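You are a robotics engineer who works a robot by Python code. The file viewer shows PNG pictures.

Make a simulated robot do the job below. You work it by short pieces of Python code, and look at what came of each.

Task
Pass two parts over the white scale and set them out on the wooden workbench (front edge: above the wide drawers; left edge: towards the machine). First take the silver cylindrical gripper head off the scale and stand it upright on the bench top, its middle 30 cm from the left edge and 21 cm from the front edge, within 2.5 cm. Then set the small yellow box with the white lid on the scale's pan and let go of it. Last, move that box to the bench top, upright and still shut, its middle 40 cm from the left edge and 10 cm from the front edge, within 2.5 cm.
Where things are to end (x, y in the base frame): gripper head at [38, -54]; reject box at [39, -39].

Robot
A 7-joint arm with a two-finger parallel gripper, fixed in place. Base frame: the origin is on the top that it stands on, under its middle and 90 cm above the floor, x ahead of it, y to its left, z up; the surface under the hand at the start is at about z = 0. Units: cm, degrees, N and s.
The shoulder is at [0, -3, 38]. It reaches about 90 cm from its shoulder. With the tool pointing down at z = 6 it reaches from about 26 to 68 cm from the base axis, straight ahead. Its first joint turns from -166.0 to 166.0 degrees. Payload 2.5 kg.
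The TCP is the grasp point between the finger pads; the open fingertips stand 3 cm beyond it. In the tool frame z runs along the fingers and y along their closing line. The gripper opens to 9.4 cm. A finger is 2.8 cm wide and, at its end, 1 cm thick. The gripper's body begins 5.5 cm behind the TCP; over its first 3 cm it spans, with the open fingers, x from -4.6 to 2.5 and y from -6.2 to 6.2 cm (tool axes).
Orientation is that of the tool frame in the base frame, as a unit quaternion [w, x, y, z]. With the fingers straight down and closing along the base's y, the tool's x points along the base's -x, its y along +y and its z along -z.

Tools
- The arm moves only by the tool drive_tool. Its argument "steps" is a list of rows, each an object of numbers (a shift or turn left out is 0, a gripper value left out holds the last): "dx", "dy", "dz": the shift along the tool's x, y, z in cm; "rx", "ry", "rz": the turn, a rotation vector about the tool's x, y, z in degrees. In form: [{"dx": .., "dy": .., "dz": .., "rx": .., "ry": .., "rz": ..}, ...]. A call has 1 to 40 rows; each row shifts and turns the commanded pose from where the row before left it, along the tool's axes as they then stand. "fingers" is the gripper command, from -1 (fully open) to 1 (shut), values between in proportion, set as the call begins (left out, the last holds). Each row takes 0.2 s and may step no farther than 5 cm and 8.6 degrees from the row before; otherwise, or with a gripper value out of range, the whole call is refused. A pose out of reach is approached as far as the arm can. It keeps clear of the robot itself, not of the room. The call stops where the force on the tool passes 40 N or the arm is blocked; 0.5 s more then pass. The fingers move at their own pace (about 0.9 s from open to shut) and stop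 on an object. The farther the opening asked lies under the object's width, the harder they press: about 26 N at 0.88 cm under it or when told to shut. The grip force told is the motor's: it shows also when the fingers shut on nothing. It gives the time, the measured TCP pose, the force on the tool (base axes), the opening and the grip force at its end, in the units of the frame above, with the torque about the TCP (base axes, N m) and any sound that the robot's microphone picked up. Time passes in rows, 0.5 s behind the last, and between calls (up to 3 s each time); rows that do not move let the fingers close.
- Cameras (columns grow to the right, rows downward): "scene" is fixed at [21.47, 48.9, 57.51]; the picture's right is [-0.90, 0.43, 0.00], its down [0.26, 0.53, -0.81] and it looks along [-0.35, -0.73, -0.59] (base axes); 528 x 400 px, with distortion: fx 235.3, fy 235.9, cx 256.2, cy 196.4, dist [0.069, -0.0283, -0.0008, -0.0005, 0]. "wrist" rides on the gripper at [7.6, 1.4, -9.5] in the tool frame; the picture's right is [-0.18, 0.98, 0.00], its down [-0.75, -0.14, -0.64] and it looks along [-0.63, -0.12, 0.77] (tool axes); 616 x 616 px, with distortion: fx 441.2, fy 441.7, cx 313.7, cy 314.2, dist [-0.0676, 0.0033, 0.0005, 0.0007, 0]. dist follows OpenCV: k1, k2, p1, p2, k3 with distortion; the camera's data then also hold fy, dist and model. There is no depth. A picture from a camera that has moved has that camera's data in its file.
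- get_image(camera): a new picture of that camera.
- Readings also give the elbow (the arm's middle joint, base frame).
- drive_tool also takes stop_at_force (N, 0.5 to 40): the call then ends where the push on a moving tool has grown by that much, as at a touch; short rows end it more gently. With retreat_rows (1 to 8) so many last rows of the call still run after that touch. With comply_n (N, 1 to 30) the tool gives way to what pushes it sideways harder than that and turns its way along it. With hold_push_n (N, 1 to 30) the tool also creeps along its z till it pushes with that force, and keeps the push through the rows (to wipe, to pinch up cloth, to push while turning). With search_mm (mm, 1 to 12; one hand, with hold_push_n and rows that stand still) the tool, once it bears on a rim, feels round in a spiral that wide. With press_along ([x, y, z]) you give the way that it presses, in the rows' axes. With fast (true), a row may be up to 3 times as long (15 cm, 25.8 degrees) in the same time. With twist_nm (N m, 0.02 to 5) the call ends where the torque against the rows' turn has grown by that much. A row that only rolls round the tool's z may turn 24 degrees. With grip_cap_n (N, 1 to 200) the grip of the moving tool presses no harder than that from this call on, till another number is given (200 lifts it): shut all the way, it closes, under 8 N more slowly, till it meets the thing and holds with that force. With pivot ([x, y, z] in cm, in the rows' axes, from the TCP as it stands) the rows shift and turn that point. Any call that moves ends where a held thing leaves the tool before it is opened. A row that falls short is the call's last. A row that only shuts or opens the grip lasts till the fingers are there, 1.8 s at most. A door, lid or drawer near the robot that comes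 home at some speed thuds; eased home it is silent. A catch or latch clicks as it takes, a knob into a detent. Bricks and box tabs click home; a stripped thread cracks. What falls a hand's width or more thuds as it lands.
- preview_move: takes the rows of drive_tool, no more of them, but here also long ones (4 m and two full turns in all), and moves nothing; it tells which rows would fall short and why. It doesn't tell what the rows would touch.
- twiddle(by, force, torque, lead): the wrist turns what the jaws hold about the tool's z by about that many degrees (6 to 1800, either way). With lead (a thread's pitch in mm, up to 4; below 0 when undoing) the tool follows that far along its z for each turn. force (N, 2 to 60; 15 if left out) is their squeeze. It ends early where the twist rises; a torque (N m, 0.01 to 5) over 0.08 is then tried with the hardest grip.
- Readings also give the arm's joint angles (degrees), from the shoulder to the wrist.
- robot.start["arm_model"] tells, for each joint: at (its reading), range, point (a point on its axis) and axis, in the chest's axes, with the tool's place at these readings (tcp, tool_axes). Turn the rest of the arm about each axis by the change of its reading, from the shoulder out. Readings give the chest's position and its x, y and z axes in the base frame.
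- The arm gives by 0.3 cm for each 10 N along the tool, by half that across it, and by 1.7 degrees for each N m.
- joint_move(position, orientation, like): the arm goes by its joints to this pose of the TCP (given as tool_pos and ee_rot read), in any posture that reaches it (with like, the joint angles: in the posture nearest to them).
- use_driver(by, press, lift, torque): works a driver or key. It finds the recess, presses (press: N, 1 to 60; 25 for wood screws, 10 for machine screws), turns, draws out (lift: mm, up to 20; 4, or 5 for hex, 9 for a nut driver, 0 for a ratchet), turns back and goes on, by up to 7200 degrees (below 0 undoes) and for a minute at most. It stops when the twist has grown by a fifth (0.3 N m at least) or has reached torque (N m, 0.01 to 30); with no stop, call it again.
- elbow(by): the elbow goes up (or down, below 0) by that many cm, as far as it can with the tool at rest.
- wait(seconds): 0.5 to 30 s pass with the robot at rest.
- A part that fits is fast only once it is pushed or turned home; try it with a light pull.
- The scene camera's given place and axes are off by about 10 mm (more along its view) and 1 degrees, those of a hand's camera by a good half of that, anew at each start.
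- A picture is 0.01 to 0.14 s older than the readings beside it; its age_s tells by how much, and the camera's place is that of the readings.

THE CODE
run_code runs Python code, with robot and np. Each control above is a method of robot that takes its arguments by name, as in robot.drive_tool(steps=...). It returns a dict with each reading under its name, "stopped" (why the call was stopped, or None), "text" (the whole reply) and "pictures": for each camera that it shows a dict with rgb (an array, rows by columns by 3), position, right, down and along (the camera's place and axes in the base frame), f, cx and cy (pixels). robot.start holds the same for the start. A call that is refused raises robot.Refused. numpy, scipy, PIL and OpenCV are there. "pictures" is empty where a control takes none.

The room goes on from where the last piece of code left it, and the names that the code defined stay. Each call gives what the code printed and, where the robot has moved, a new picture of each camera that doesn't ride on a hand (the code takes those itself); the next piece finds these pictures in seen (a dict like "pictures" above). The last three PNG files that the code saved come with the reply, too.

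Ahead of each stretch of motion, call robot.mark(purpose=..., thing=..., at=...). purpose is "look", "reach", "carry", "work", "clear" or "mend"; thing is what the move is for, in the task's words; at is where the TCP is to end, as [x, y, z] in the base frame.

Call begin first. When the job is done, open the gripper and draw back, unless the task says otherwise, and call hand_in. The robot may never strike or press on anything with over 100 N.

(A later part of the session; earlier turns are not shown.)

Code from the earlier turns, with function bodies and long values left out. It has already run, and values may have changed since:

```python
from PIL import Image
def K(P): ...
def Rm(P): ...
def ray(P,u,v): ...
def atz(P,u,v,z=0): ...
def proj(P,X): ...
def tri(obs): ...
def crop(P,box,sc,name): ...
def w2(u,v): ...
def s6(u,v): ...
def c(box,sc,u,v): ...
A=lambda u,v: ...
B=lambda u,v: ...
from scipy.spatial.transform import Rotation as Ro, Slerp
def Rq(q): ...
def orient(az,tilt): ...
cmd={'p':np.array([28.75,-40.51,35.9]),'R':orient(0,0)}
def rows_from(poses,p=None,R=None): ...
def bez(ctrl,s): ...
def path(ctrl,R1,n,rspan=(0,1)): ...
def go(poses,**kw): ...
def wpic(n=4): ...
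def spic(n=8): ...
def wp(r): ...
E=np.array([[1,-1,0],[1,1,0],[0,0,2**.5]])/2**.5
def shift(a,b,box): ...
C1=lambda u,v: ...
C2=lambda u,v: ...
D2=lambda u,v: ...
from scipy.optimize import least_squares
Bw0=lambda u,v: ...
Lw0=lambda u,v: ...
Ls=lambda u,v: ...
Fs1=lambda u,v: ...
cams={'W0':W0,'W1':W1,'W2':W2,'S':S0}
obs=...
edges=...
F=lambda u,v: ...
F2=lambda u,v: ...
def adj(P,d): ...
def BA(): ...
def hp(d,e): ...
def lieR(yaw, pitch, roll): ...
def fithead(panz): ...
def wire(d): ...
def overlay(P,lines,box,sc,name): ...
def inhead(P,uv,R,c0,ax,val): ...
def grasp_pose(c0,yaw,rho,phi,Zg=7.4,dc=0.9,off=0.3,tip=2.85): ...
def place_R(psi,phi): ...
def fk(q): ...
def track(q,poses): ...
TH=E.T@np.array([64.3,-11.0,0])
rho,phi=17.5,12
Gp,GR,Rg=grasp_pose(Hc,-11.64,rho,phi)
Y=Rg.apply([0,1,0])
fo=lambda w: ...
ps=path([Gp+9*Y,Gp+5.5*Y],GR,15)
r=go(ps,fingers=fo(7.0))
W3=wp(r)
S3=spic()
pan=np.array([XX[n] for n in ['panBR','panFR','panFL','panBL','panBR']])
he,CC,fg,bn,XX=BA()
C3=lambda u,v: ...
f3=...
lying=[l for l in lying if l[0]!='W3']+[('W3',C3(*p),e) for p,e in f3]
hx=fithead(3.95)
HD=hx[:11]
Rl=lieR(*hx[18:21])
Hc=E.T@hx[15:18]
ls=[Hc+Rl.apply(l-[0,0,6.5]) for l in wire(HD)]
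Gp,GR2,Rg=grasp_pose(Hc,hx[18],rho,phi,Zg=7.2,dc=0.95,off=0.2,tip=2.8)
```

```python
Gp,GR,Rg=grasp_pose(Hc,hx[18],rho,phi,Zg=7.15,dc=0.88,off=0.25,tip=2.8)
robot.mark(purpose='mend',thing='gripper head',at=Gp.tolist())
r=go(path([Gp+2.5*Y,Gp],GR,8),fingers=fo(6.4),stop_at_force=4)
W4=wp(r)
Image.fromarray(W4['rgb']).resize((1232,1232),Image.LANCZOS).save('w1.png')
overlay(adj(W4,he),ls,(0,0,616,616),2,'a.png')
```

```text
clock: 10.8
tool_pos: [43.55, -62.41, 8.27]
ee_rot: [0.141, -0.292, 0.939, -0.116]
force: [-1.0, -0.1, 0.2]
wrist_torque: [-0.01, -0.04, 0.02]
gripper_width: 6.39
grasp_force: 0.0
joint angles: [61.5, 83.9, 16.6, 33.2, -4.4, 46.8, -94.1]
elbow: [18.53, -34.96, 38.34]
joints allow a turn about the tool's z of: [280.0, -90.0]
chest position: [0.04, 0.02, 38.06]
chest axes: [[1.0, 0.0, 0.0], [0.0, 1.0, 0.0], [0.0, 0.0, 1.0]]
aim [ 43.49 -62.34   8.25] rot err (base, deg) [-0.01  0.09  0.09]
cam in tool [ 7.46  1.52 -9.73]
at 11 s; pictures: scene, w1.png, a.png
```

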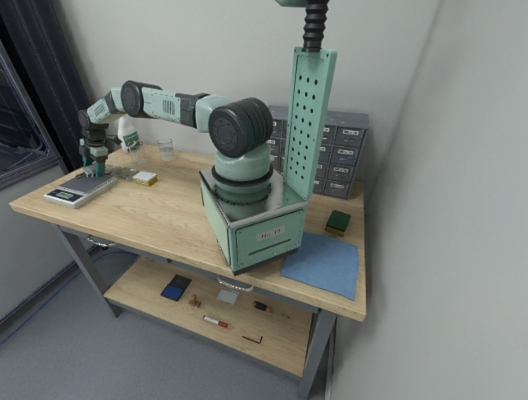

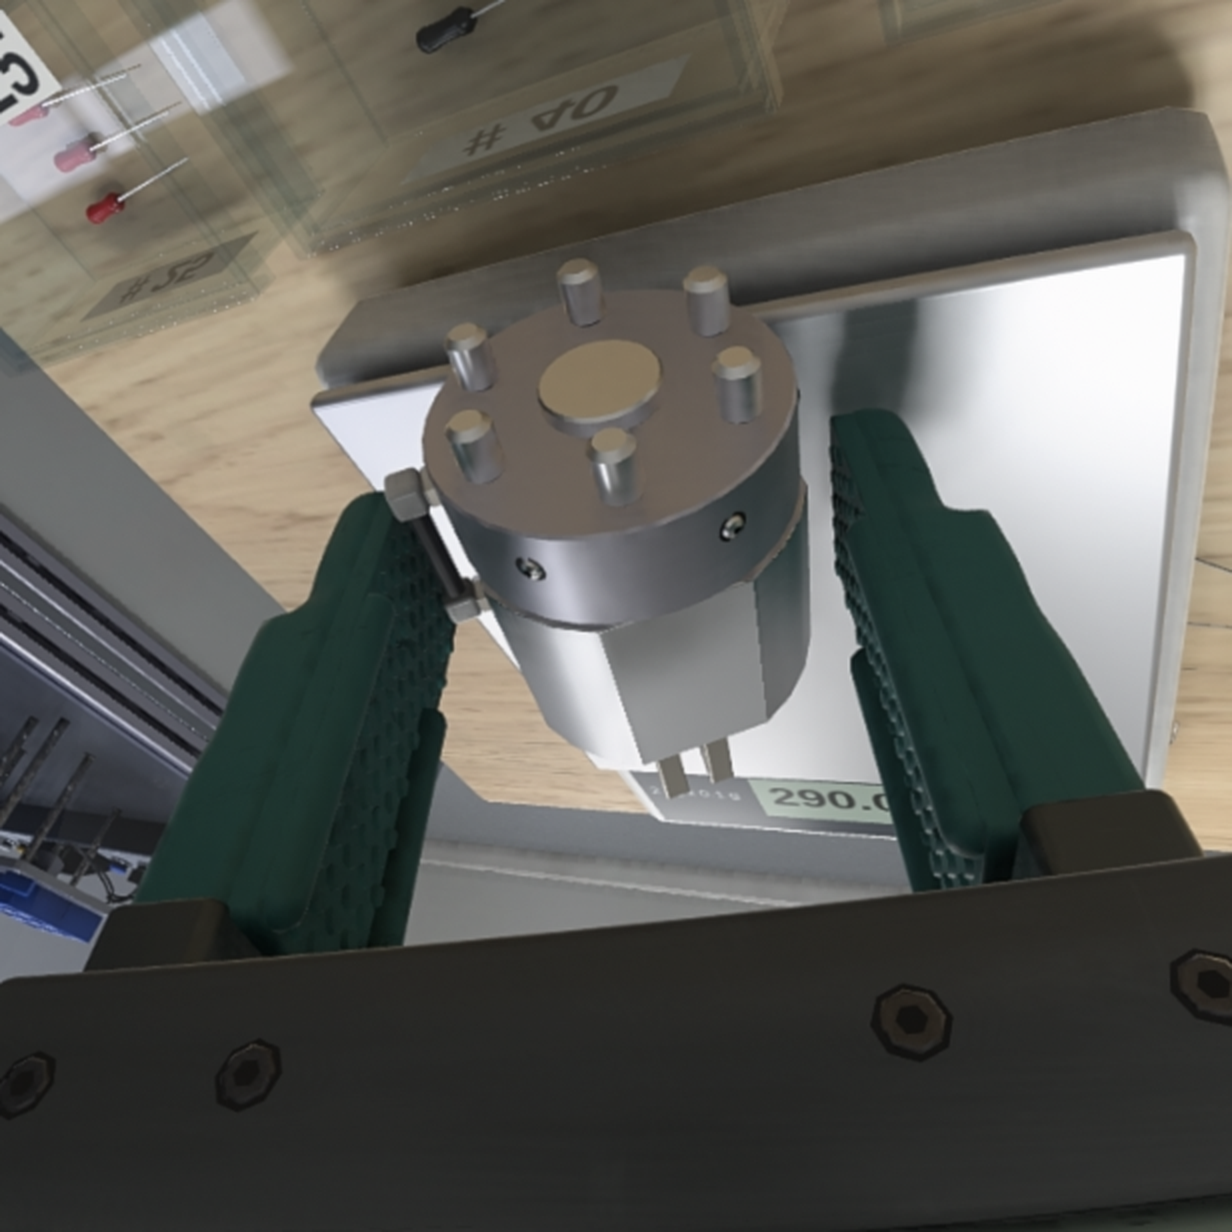

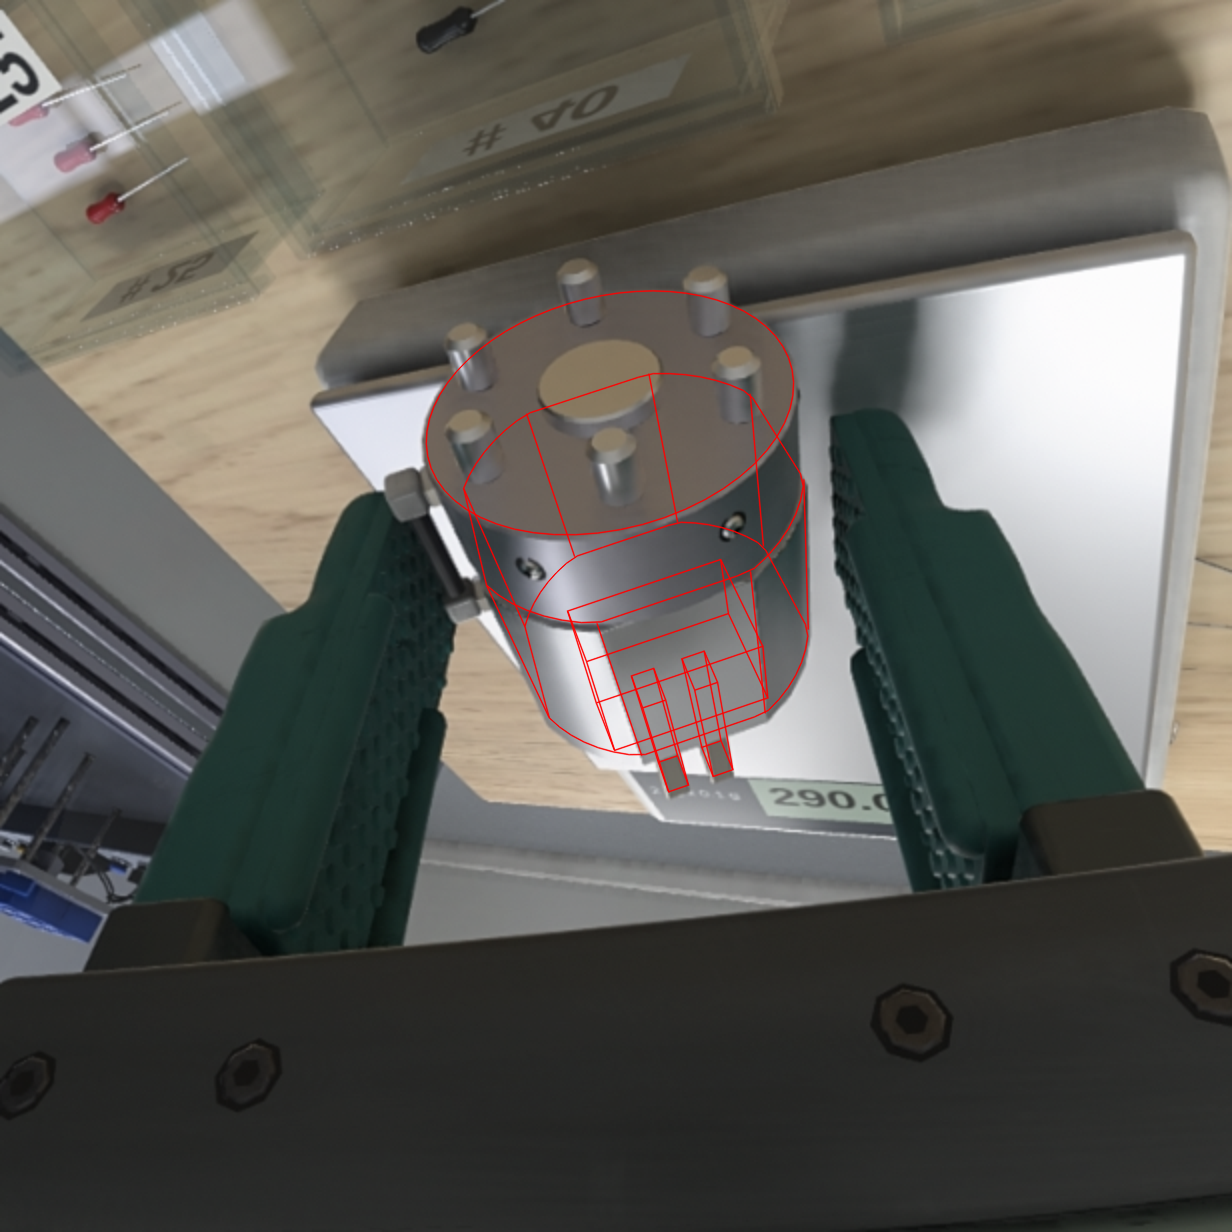

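```python
robot.mark(purpose='mend',thing='gripper head',at=Gp.tolist())
r=go([(cmd['p'],cmd['R'])],fingers=1)
W5=wp(r)
crop(W4,(180,115,440,415),5,'a.png');crop(W5,(180,115,440,415),5,'b.png')
```

```text
clock: 12.1
tool_pos: [43.57, -62.43, 8.31]
ee_rot: [0.141, -0.292, 0.939, -0.116]
force: [0.5, -0.4, 2.8]
mean force: [-0.22, 0.61, 1.66]
wrist_torque: [0.02, -0.01, 0.02]
gripper_width: 5.54
grasp_force: 26.0
joint angles: [61.5, 83.9, 16.7, 33.1, -4.4, 46.8, -94.2]
elbow: [18.53, -34.96, 38.34]
joints allow a turn about the tool's z of: [280.0, -90.0]
chest position: [0.04, 0.02, 38.06]
chest axes: [[1.0, 0.0, 0.0], [0.0, 1.0, -0.0001], [0.0, 0.0001, 1.0]]
aim [ 43.49 -62.34   8.25] rot err (base, deg) [-0.01  0.09  0.09]
cam in tool [ 7.47  1.53 -9.72]
at 12 s; pictures: scene, a.png, b.png
```

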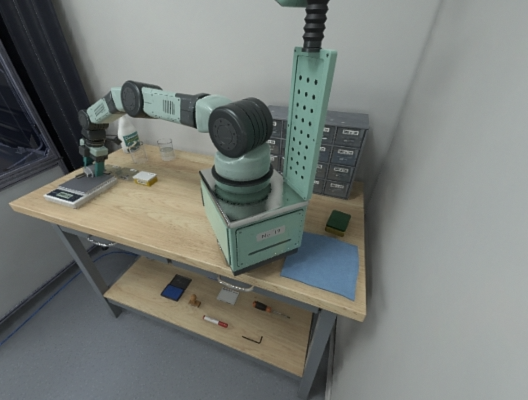

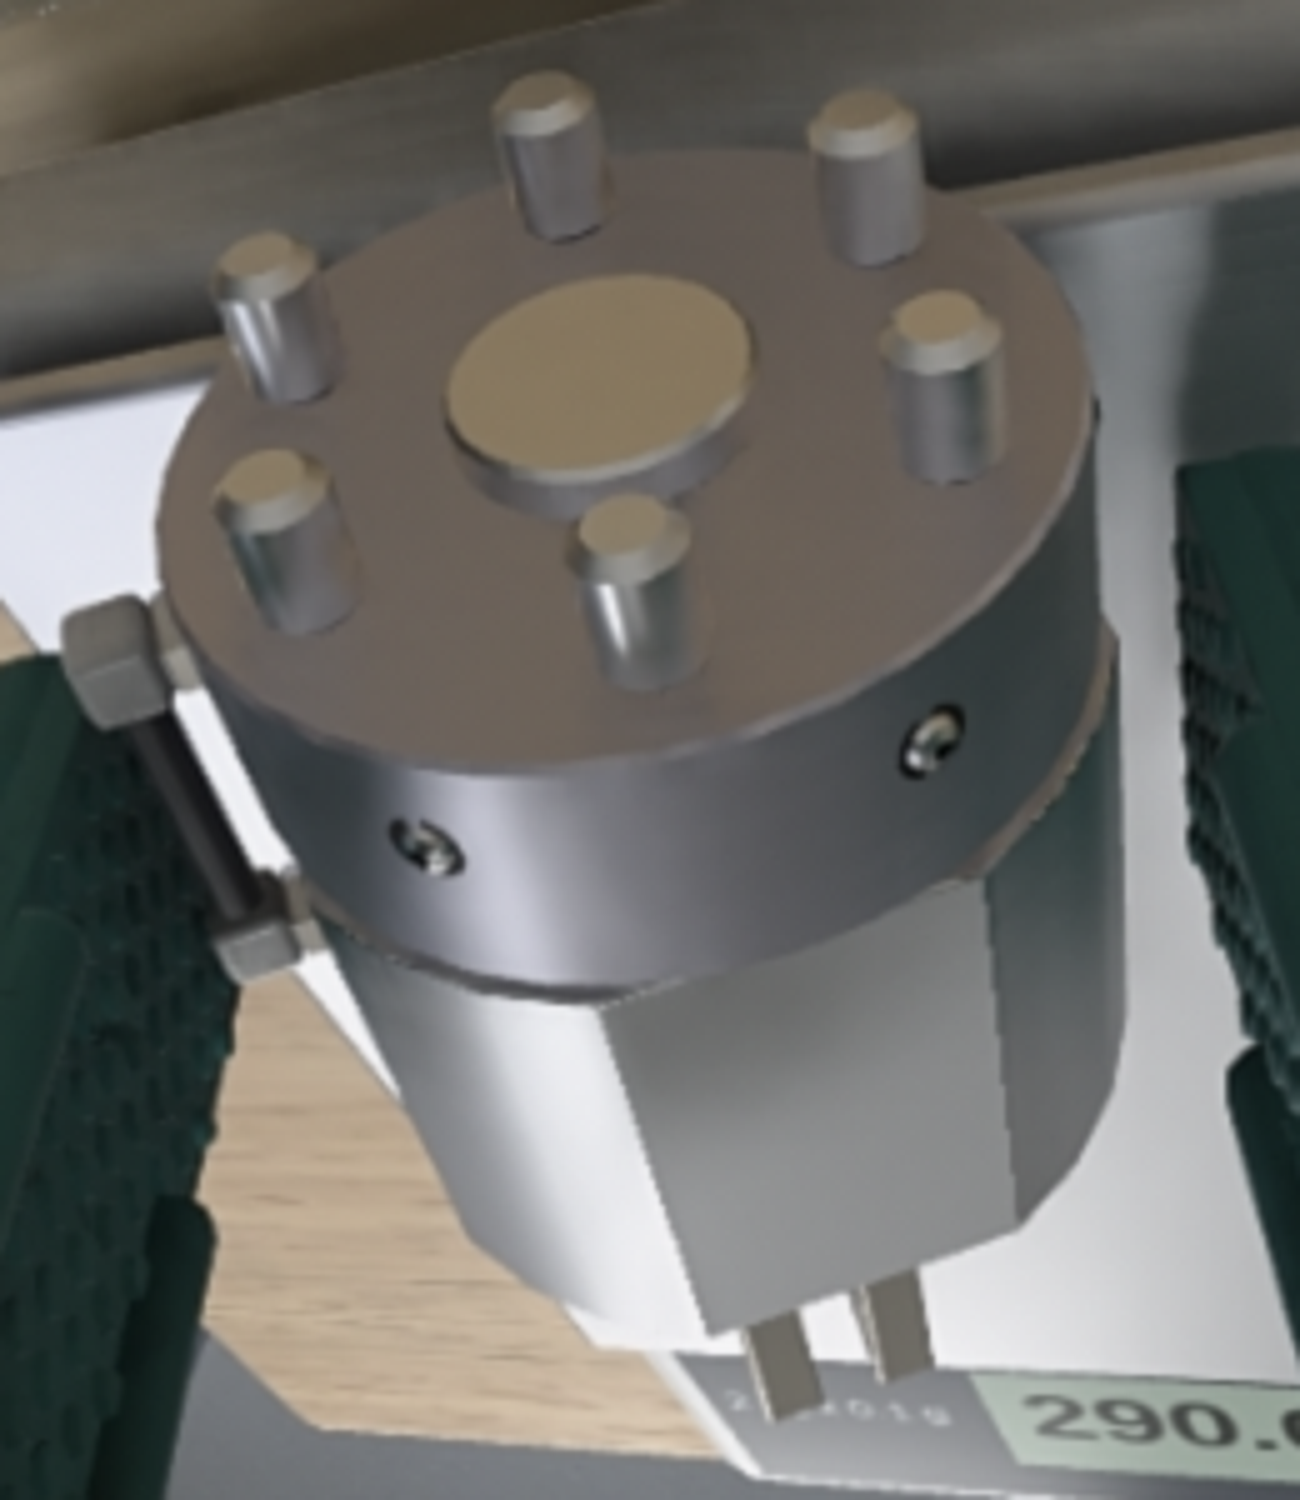

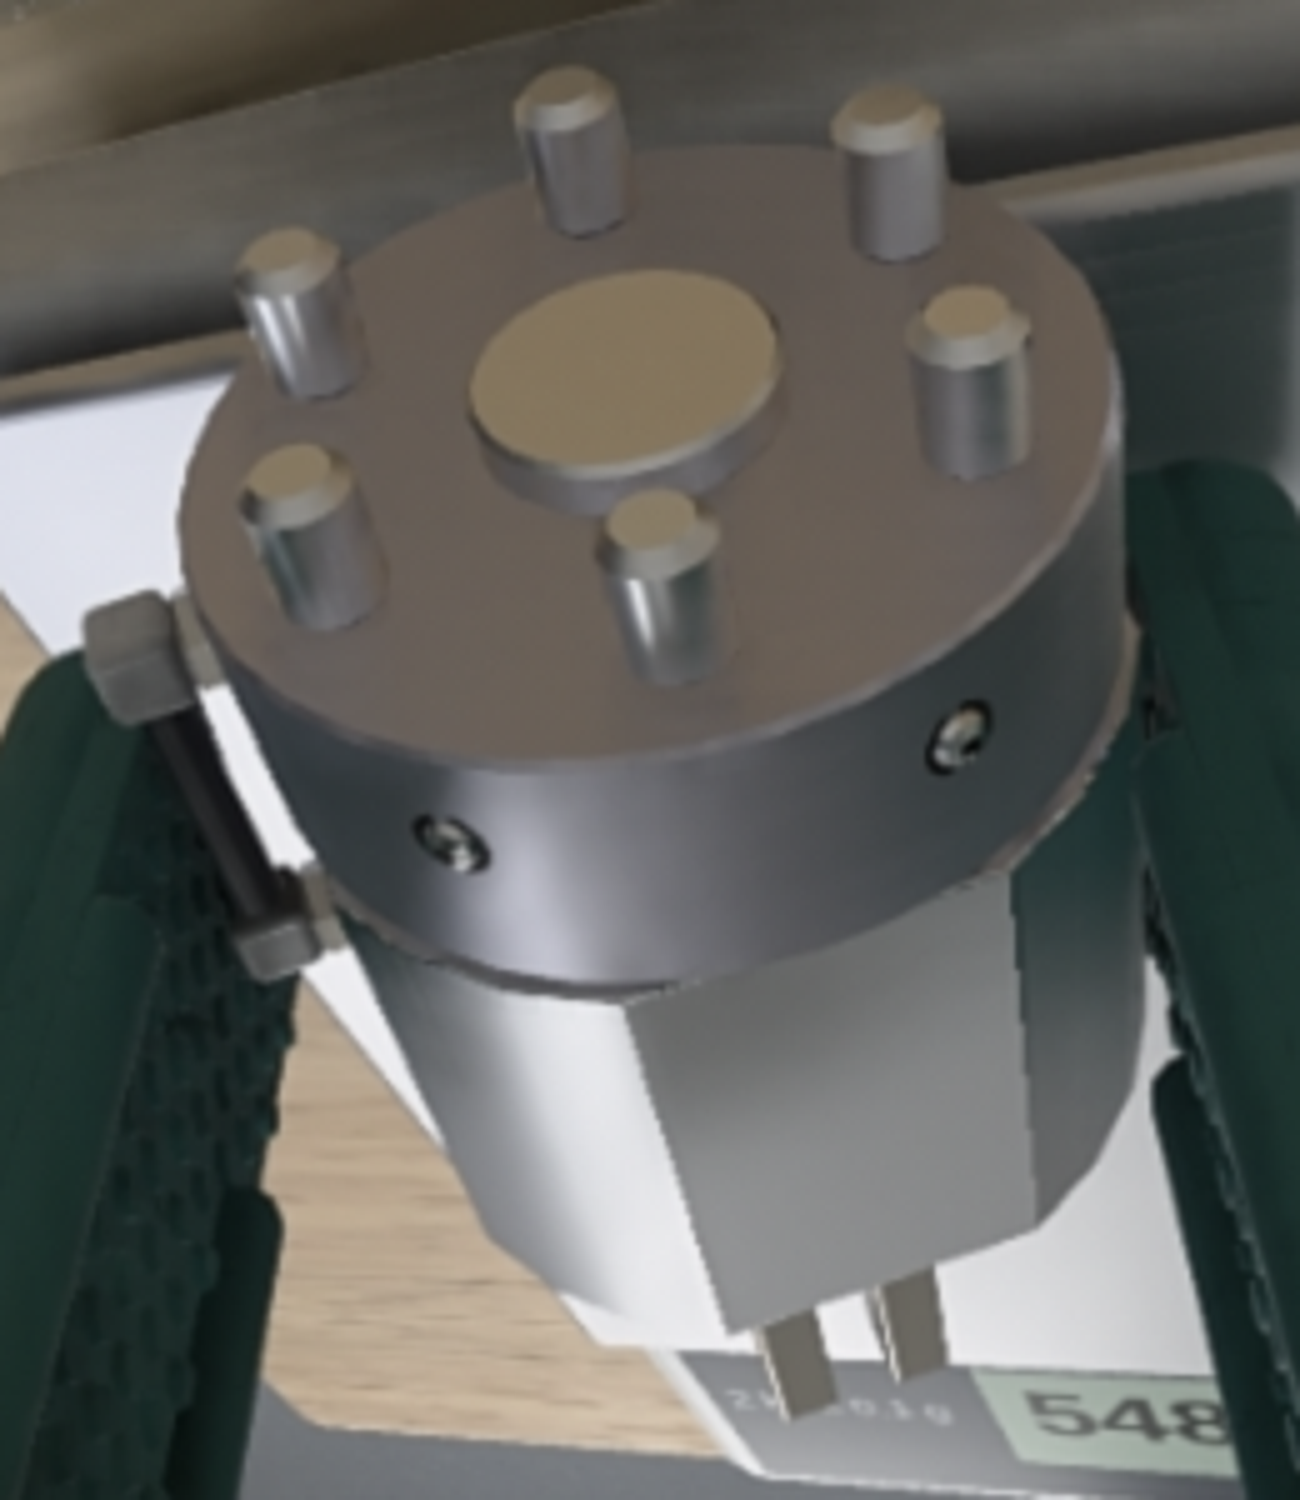

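```python
PR=place_R(10,phi); foot=GR.inv().apply(Hc-6.5*Rl.apply([0,0,1])-Gp); Pp=TH-PR.apply(foot)
ps=path([Gp+9*Y,Pp+[0,0,15],Pp+[0,0,2.5]],PR,24,(0.1,0.8))
rw=rows_from(ps)
print(max(np.linalg.norm([x['rx'],x['ry'],x['rz']]) for x in rw),robot.preview_move(steps=rw)['text'])
Rin=GR.inv()*Rl; hpts=foot+Rin.apply(np.vstack(wire(HD)))
body=np.array([[x,y,z] for x in (-4.6,2.5) for y in (-6.2,0,6.2) for z in (-5.5,-8.5)])
worst=99
for p,R in ps[3:]:
    h=(p+R.apply(hpts))@E.T; b=(p+R.apply(body))@E.T
    cl=np.hypot(np.maximum(0,67.2-h[:,0]),np.maximum(0,h[:,2]-4)).min(); worst=min(worst,cl)
print('head to scale',worst,'body low',b[:,2].min())
assert worst>1.0
robot.mark(purpose='carry',thing='gripper head',at=Pp.tolist())
r=go(ps)
W6=wp(r);S6=spic()
crop(W6,(180,115,440,415),5,'a.png');Image.fromarray(W6['rgb']).resize((1232,1232),Image.LANCZOS).save('w1.png')
crop(S6,(60,130,200,215),10,'b.png')
```

```text
10.945281355482239 every row is in reach
head to scale 1.456170612219097 body low 6.689035293223418
Traceback (most recent call last):
  File "code19", line 15, in <module>
    r=go(ps)
  File "code4", line 33, in go
    r=robot.drive_tool(steps=rows_from(poses),**kw)
Refused: row 7 steps farther than a row can; nothing moved
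at 12 s; pictures: scene
```

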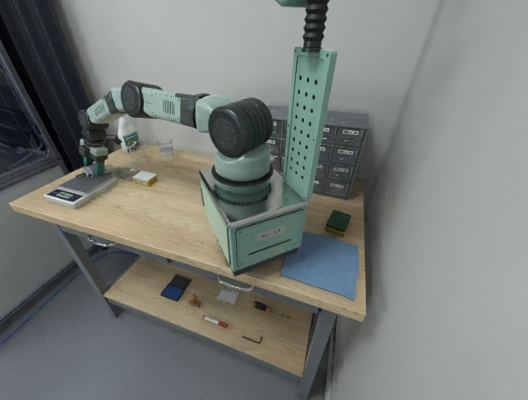

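```python
ps=path([Gp+10*Y,Pp+[0,0,15],Pp+[0,0,2.5]],PR,28,(0.07,0.88))
rw=rows_from(ps)
print(max(np.linalg.norm([x['rx'],x['ry'],x['rz']]) for x in rw),robot.preview_move(steps=rw)['text'])
worst=99
for p,R in ps[5:]:
    h=(p+R.apply(hpts))@E.T
    worst=min(worst,np.hypot(np.maximum(0,67.2-h[:,0]),np.maximum(0,h[:,2]-4)).min())
print('head to scale',worst); assert worst>1.0
robot.mark(purpose='carry',thing='gripper head',at=Pp.tolist())
r=go(ps)
W6=wp(r);S6=spic()
crop(W6,(180,115,440,415),5,'a.png');Image.fromarray(W6['rgb']).resize((1232,1232),Image.LANCZOS).save('w1.png')
crop(S6,(60,130,200,215),10,'b.png')
```

```text
8.112606538400602 every row is in reach
head to scale 2.2150649312952866
clock: 18.0
tool_pos: [36.36, -52.04, 10.15]
ee_rot: [0.191, 0.741, -0.235, 0.599]
force: [0.9, -0.5, -3.2]
wrist_torque: [0.03, 0.08, 0.0]
gripper_width: 5.54
grasp_force: 25.8
joint angles: [36.1, 78.0, -30.8, 103.9, -12.8, -83.4, -150.1]
elbow: [28.23, -25.86, 42.34]
joints allow a turn about the tool's z of: [360.0, -70.0]
chest position: [0.04, 0.02, 38.06]
chest axes: [[1.0, 0.0, 0.0], [0.0, 1.0, 0.0001], [0.0, -0.0001, 1.0]]
aim [ 36.33 -52.    10.04] rot err (base, deg) [-0.03  0.11 -0.26]
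cam in tool [ 7.6   1.23 -9.45]
at 18 s; pictures: scene, a.png, w1.png, b.png
```

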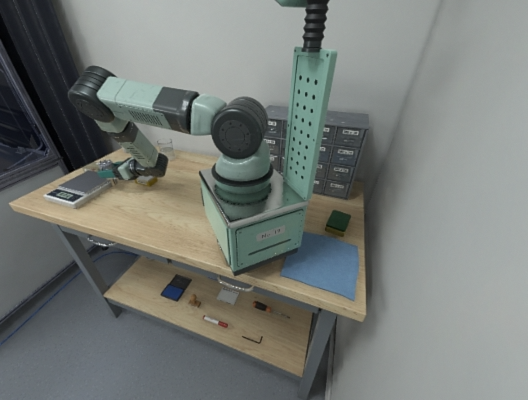

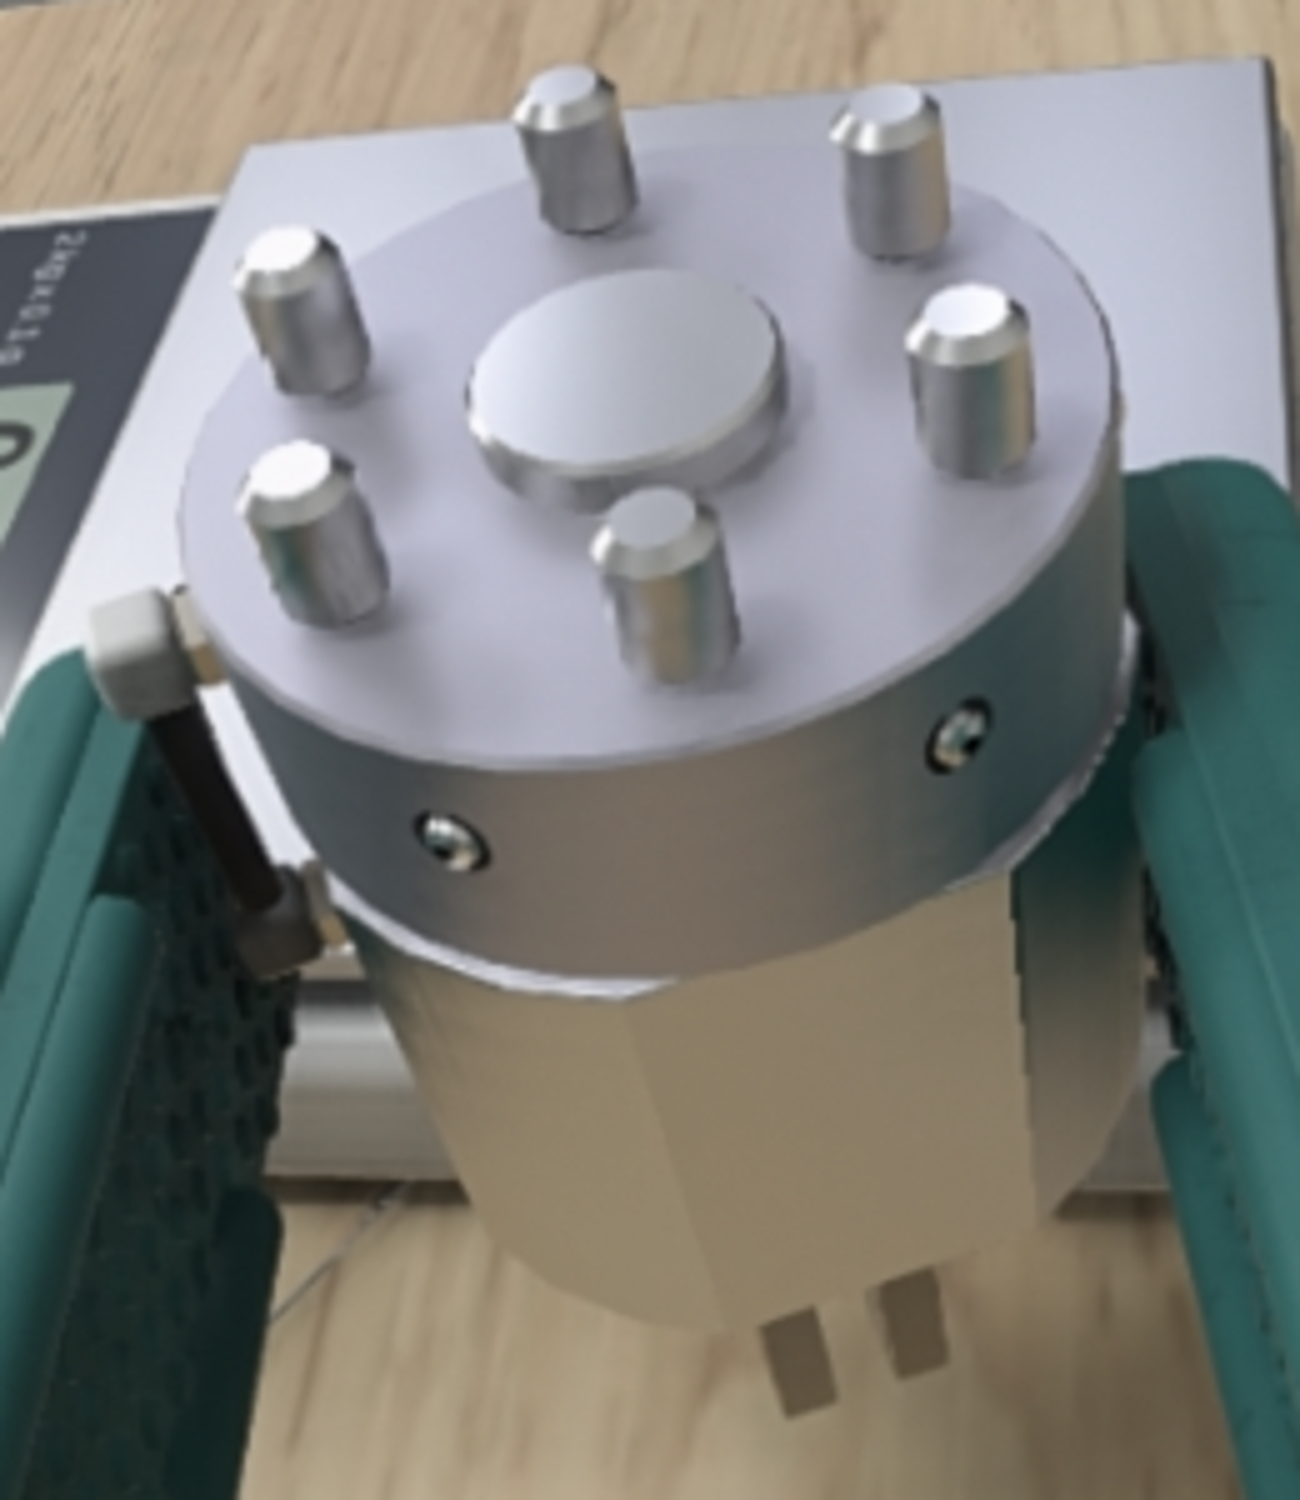

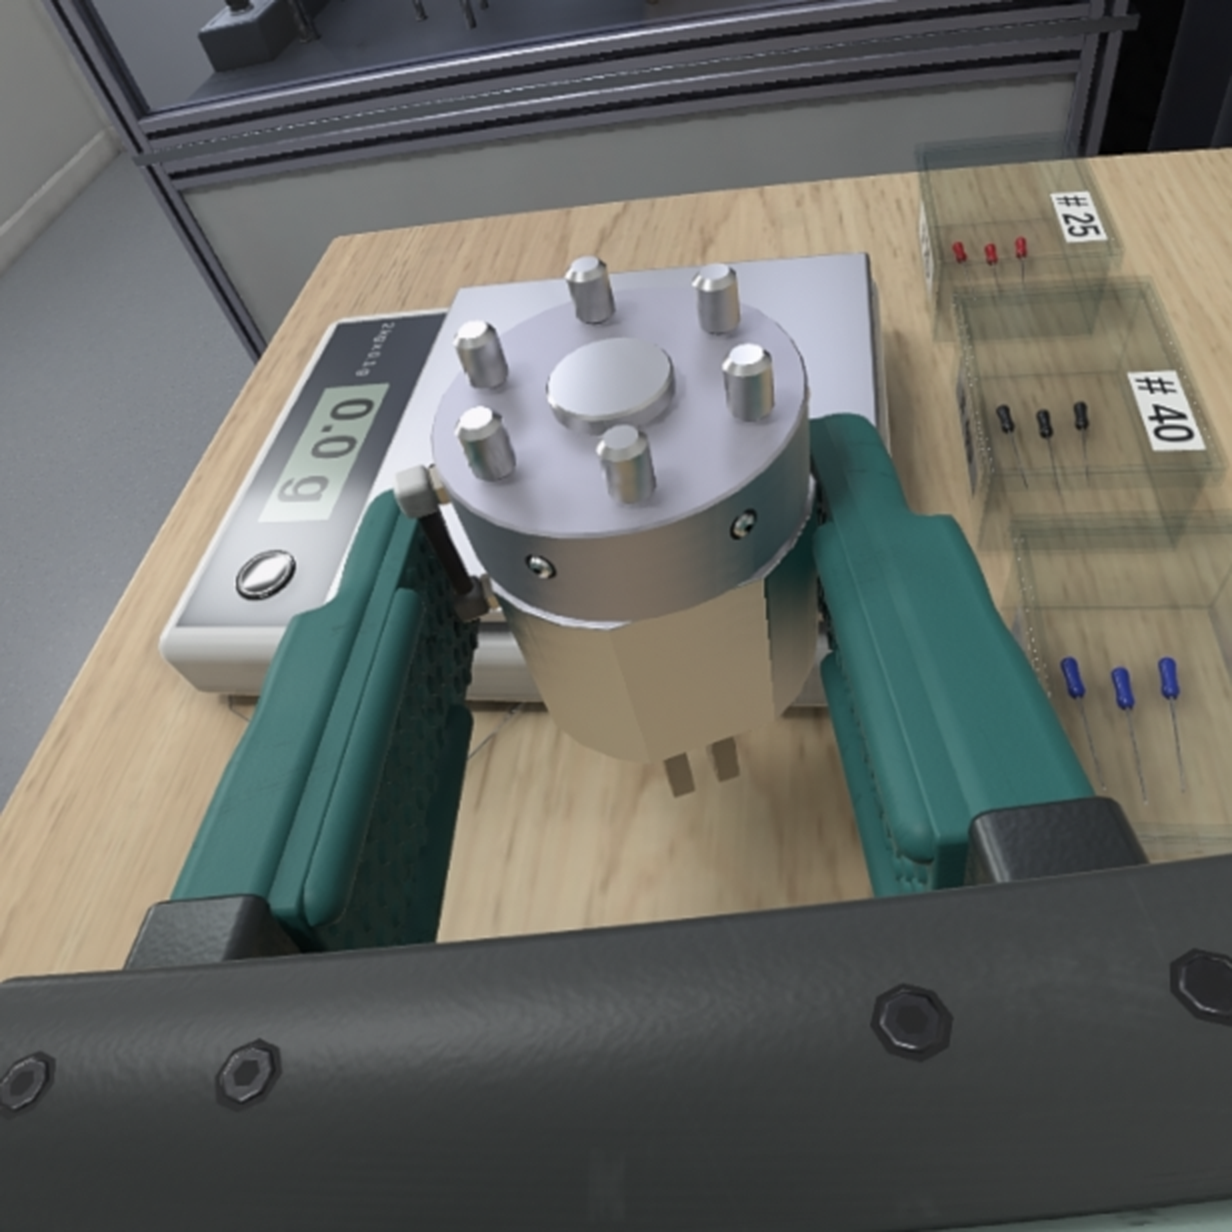

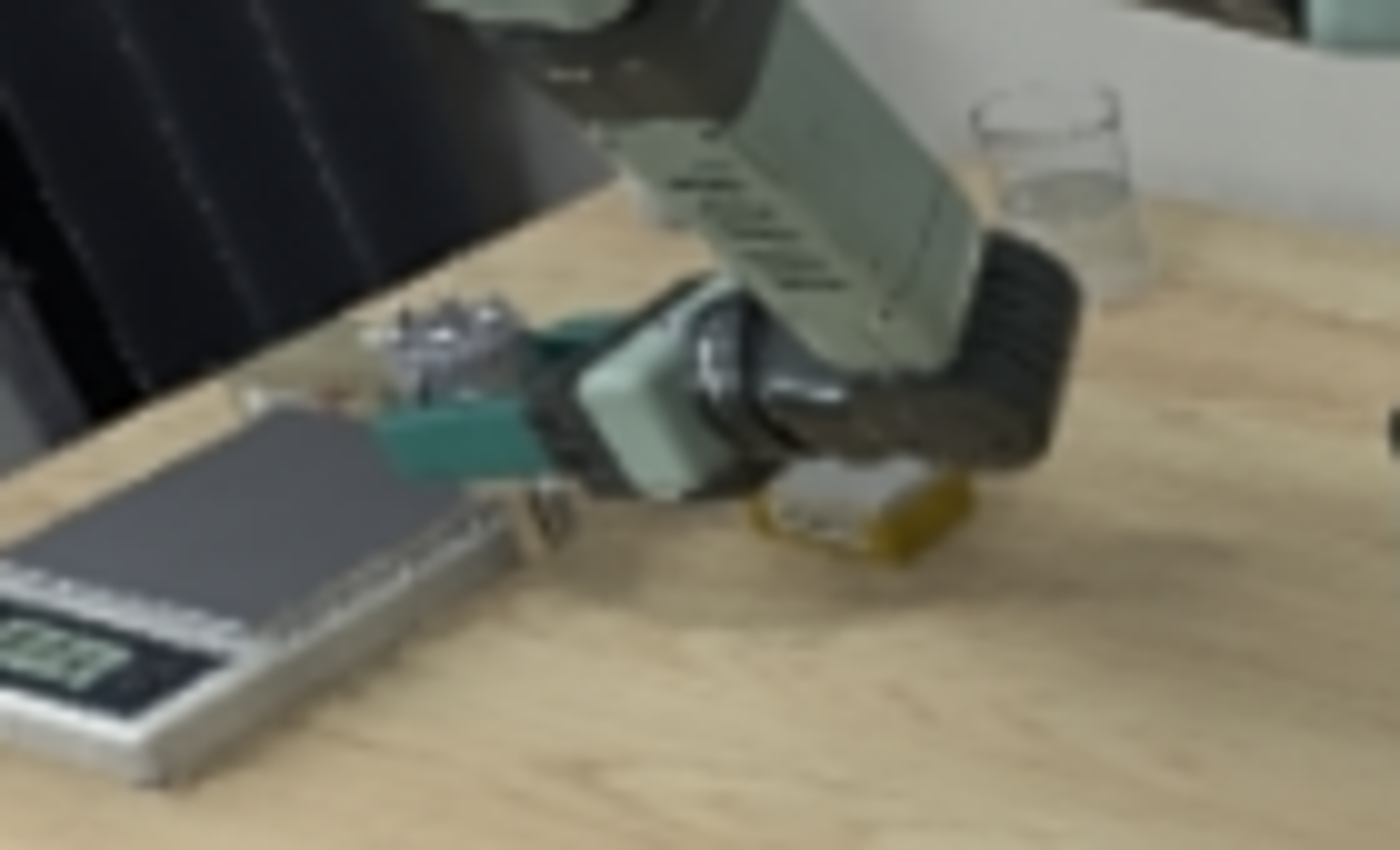

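```python
C4=lambda u,v:c((180,115),5,u,v)
cams['W4']=W4;cams['W6']=W6
for n,p in [('panBR',w2(1186,253)),('panBL',w2(312,407)),('lcd1',C4(970,1373)),('lcd2',C4(1020,1464)),('pn1',C4(762,1472)),('corner',C4(315,1425))]: obs[n]['W4']=p
for n,p in [('panFL',C4(251,148)),('panBL',C4(1261,58)),('lcd1',w2(389,383)),('lcd2',w2(326,388)),('lcd3',w2(330,519)),('lcd4',w2(258,521)),('pn1',w2(338,323)),('corner',w2(333,238)),('l40a',w2(1206,449)),('l40b',w2(1174,370)),('l25a',w2(1107,240))]: obs[n]['W6']=p
for n in ['l40a','l40b','l40c','l25a']: print(n,proj(adj(W6,he),XX[n])*2)
obs['l40a']['W6']=w2(1154,451);obs['l40b']['W6']=w2(1128,373);obs['l40c']['W6']=w2(1174,370);obs['l25a']['W6']=w2(1066,243)
edges['left']+=[('W6',w2(336,237)),('W6',w2(1230,149))];edges['front']+=[('W6',w2(2,812)),('W6',w2(332,241)),('W3',w2(1230,722))]
he,CC,fg,bn,XX=BA()
print('he',he,'finger',fg,'bench',bn)
for n in ['panBR','panFR','panBL','panFL','lid1','lid2','lid3','lid4']: print(n,E@XX[n])
top4=[(598,372),(546,92),(862,111),(941,316),(627,523),(272,476),(264,255)]
top6=[(626,365),(569,85),(888,104),(968,309),(657,516),(298,469),(288,248)]
ex=['(w,f,zt)','(-w,f,zt)','(w,f,zb)','(-w,f,zb)','(j2,jy,0)','(j1,jy,0)','(-j1,jy,0)','(-j2,jy,0)']
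b4=[(600,1008),(982,880),(706,1334),(1017,1228),(775,1422),(824,1406),(888,1383),(936,1366)]
b6=[(626,1000),(1008,873),(727,1330),(1036,1224),(787,1418),(836,1402),(900,1379),(948,1362)]
lying=[l for l in lying if l[0]!='W4']+[('W4',C4(*p),e) for p,e in zip(b4+top4[:1],ex+['(0,0,ztop)'])]
hx=fithead(XX['panBR'][2]); HD=hx[:11]; Rl=lieR(*hx[18:21]); Hc=E.T@hx[15:18]; H0=Hc-Rl.apply([0,0,6.5])
# model points that reproject exactly in W4, then their pose in W6
M=[inhead(CC['W4'],C4(*p),Rl,H0,2,HD[10]+(0 if i==0 else .5)) for i,p in enumerate(top4)]+[inhead(CC['W4'],C4(*p),Rl,H0,2,hp(HD,e)[2]) for p,e in zip(b4,ex)]
M=np.array(M)
def pose(P,uv,R0,p0):
    f=lambda x:(proj(P,p0+x[:3]+(Ro.from_rotvec(x[3:],degrees=True)*R0).apply(M))-uv).ravel()
    s=least_squares(f,np.zeros(6));print('rms',np.sqrt(np.mean(s.fun**2)));return p0+s.x[:3],Ro.from_rotvec(s.x[3:],degrees=True)*R0
p6,R6=pose(CC['W6'],np.array([C4(*p) for p in top6+b6]),PR*Rin,TH+[0,0,2.5])
print('foot',E@p6,'axis lean deg (e1,e2)',np.degrees(E@R6.apply([0,0,1]))[:2],'X',E@R6.apply([1,0,0]))
p6b,R6b=pose(adj(W6,he),np.array([C4(*p) for p in top6+b6]),PR*Rin,TH+[0,0,2.5])
print('foot',E@p6b,'axis lean deg (e1,e2)',np.degrees(E@R6b.apply([0,0,1]))[:2])
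```

```text
l40a [[1157.4   451.09]]
l40b [[1132.67  375.2 ]]
l40c [[1177.96  370.71]]
l25a [[1069.6   241.73]]
cost 30.251065397340202 146
sd he [0.03 0.05 0.1  0.08 0.1  0.12]
he [-0.04 -0.53  0.23  0.69 -0.16  0.02] finger [1.38 4.74 2.71] bench [-44.82  94.95  10.04]
panBR [ 67.89 -14.87   4.01]
panFR [67.92 -1.23  4.02]
panBL [ 82.01 -14.97   4.03]
panFL [82.03 -1.27  4.02]
lid1 [ 53.04 -23.34   3.14]
lid2 [ 53.03 -17.6    3.13]
lid3 [ 61.2  -17.62   3.13]
lid4 [ 61.19 -23.35   3.14]
41.98159497804558 {'f': np.float64(2.26), 'w': np.float64(1.02), 'zb': np.float64(4.98), 'zt': np.float64(8.39), 'zj': np.float64(3.39), 'rx': np.float64(1.45), 'ry': np.float64(1.02), 'j1': np.float64(0.28), 'j2': np.float64(0.73), 'jy': np.float64(0.39), 'ztop': np.float64(10.34)}
stand [73.07 -6.05  4.01 -4.66] lying centre [ 75.35 -12.37   6.49] ypr [-12.33   0.22  31.  ] sd [0.01 0.01 0.01 0.11 0.16 0.22]
rms 0.18183081556418734
foot [ 64.44 -10.93   2.79] axis lean deg (e1,e2) [ 0.22 -0.14] X [-0.4   0.92  0.  ]
rms 0.1818309464467832
foot [ 64.51 -10.89   2.74] axis lean deg (e1,e2) [ 0.22 -0.2 ]
at 18 s; pictures: none, as the robot has not moved
```

```python
p0=cmd['p'].copy()
dz=np.cumsum([.25,.55,.65,.45,.22,.1]+[.055]*18)
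robot.mark(purpose='carry',thing='gripper head',at=(p0-[0,0,2.7]).tolist())
r=go([(p0-[0,0,d],PR) for d in dz],stop_at_force=2)
W7=wp(r)
crop(W7,(180,115,440,415),5,'a.png')
```

```text
clock: 21.9
tool_pos: [36.37, -51.99, 7.43]
ee_rot: [0.191, 0.741, -0.235, 0.6]
force: [0.0, -0.6, -0.8]
wrist_torque: [0.01, 0.06, -0.03]
gripper_width: 5.54
grasp_force: 26.2
joint angles: [36.7, 81.9, -29.9, 100.6, -11.1, -83.8, -150.7]
elbow: [28.44, -26.37, 40.02]
joints allow a turn about the tool's z of: [360.0, -70.0]
chest position: [0.04, 0.02, 38.06]
chest axes: [[1.0, 0.0, 0.0], [0.0, 1.0, 0.0], [0.0, 0.0, 1.0]]
stopped in row 16: the force on the tool changed by as much as was asked; the commanded pose now lies on the row's line, as far along as the tool got
aim [ 36.33 -52.     6.83] rot err (base, deg) [-0.06  0.02 -0.24]
cam in tool [ 7.63  1.27 -9.46]
at 22 s; pictures: scene, a.png
```

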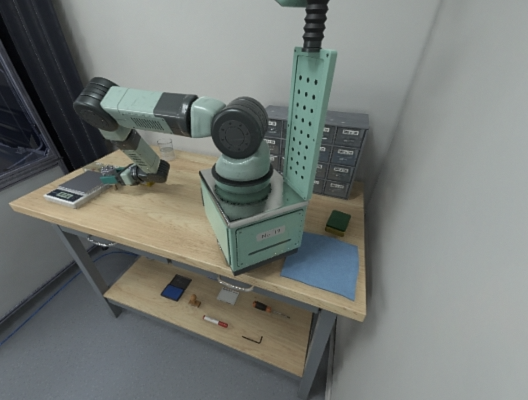

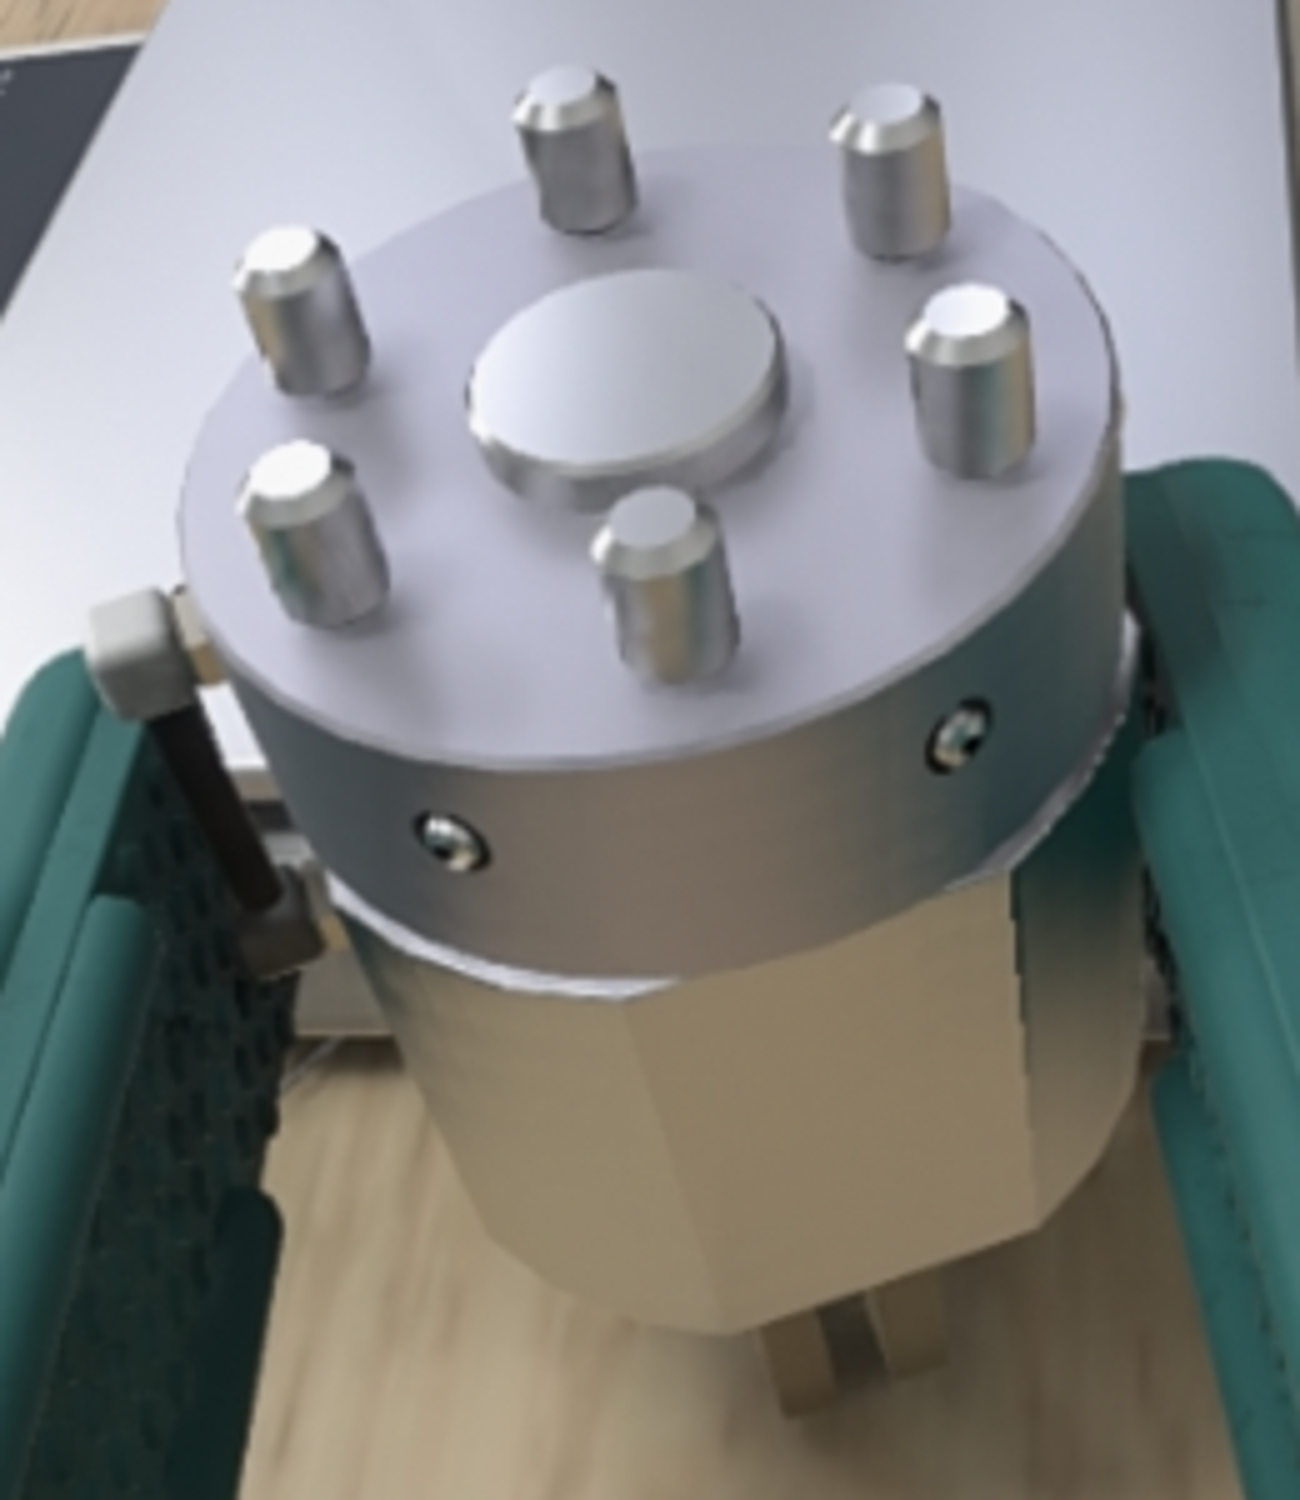

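```python
cmd['p']=np.array([p0[0],p0[1],7.33]);cmd['R']=PR
robot.mark(purpose='clear',thing='gripper head',at=cmd['p'].tolist())
r=go([(cmd['p'],cmd['R'])]*2,fingers=fo(6.6))
Wa=wpic(1);W8=wp(r);Wb=wpic(1)
print('top shift vs held',shift(W7,W8,(215,120,400,270)),'now',shift(Wa,Wb,(215,120,400,270)))
crop(W8,(180,115,440,415),5,'a.png')
```

```text
clock: 22.6
tool_pos: [36.37, -51.99, 7.44]
ee_rot: [0.191, 0.741, -0.235, 0.6]
force: [0.4, -0.1, 0.2]
mean force: [0.06, 0.49, 0.01]
wrist_torque: [0.02, 0.0, 0.02]
gripper_width: 6.55
grasp_force: 0.0
joint angles: [36.7, 81.9, -29.9, 100.6, -11.1, -83.8, -150.7]
elbow: [28.44, -26.37, 40.02]
joints allow a turn about the tool's z of: [360.0, -70.0]
chest position: [0.04, 0.02, 38.06]
chest axes: [[1.0, 0.0, 0.0], [0.0, 1.0, 0.0], [0.0, 0.0, 1.0]]
aim [ 36.33 -52.     7.33] rot err (base, deg) [-0.06  0.02 -0.24]
cam in tool [ 7.62  1.28 -9.45]
top shift vs held [-1.12  0.33  0.97] now [-0.   -0.    1.06]
at 23 s; pictures: scene, a.png
```

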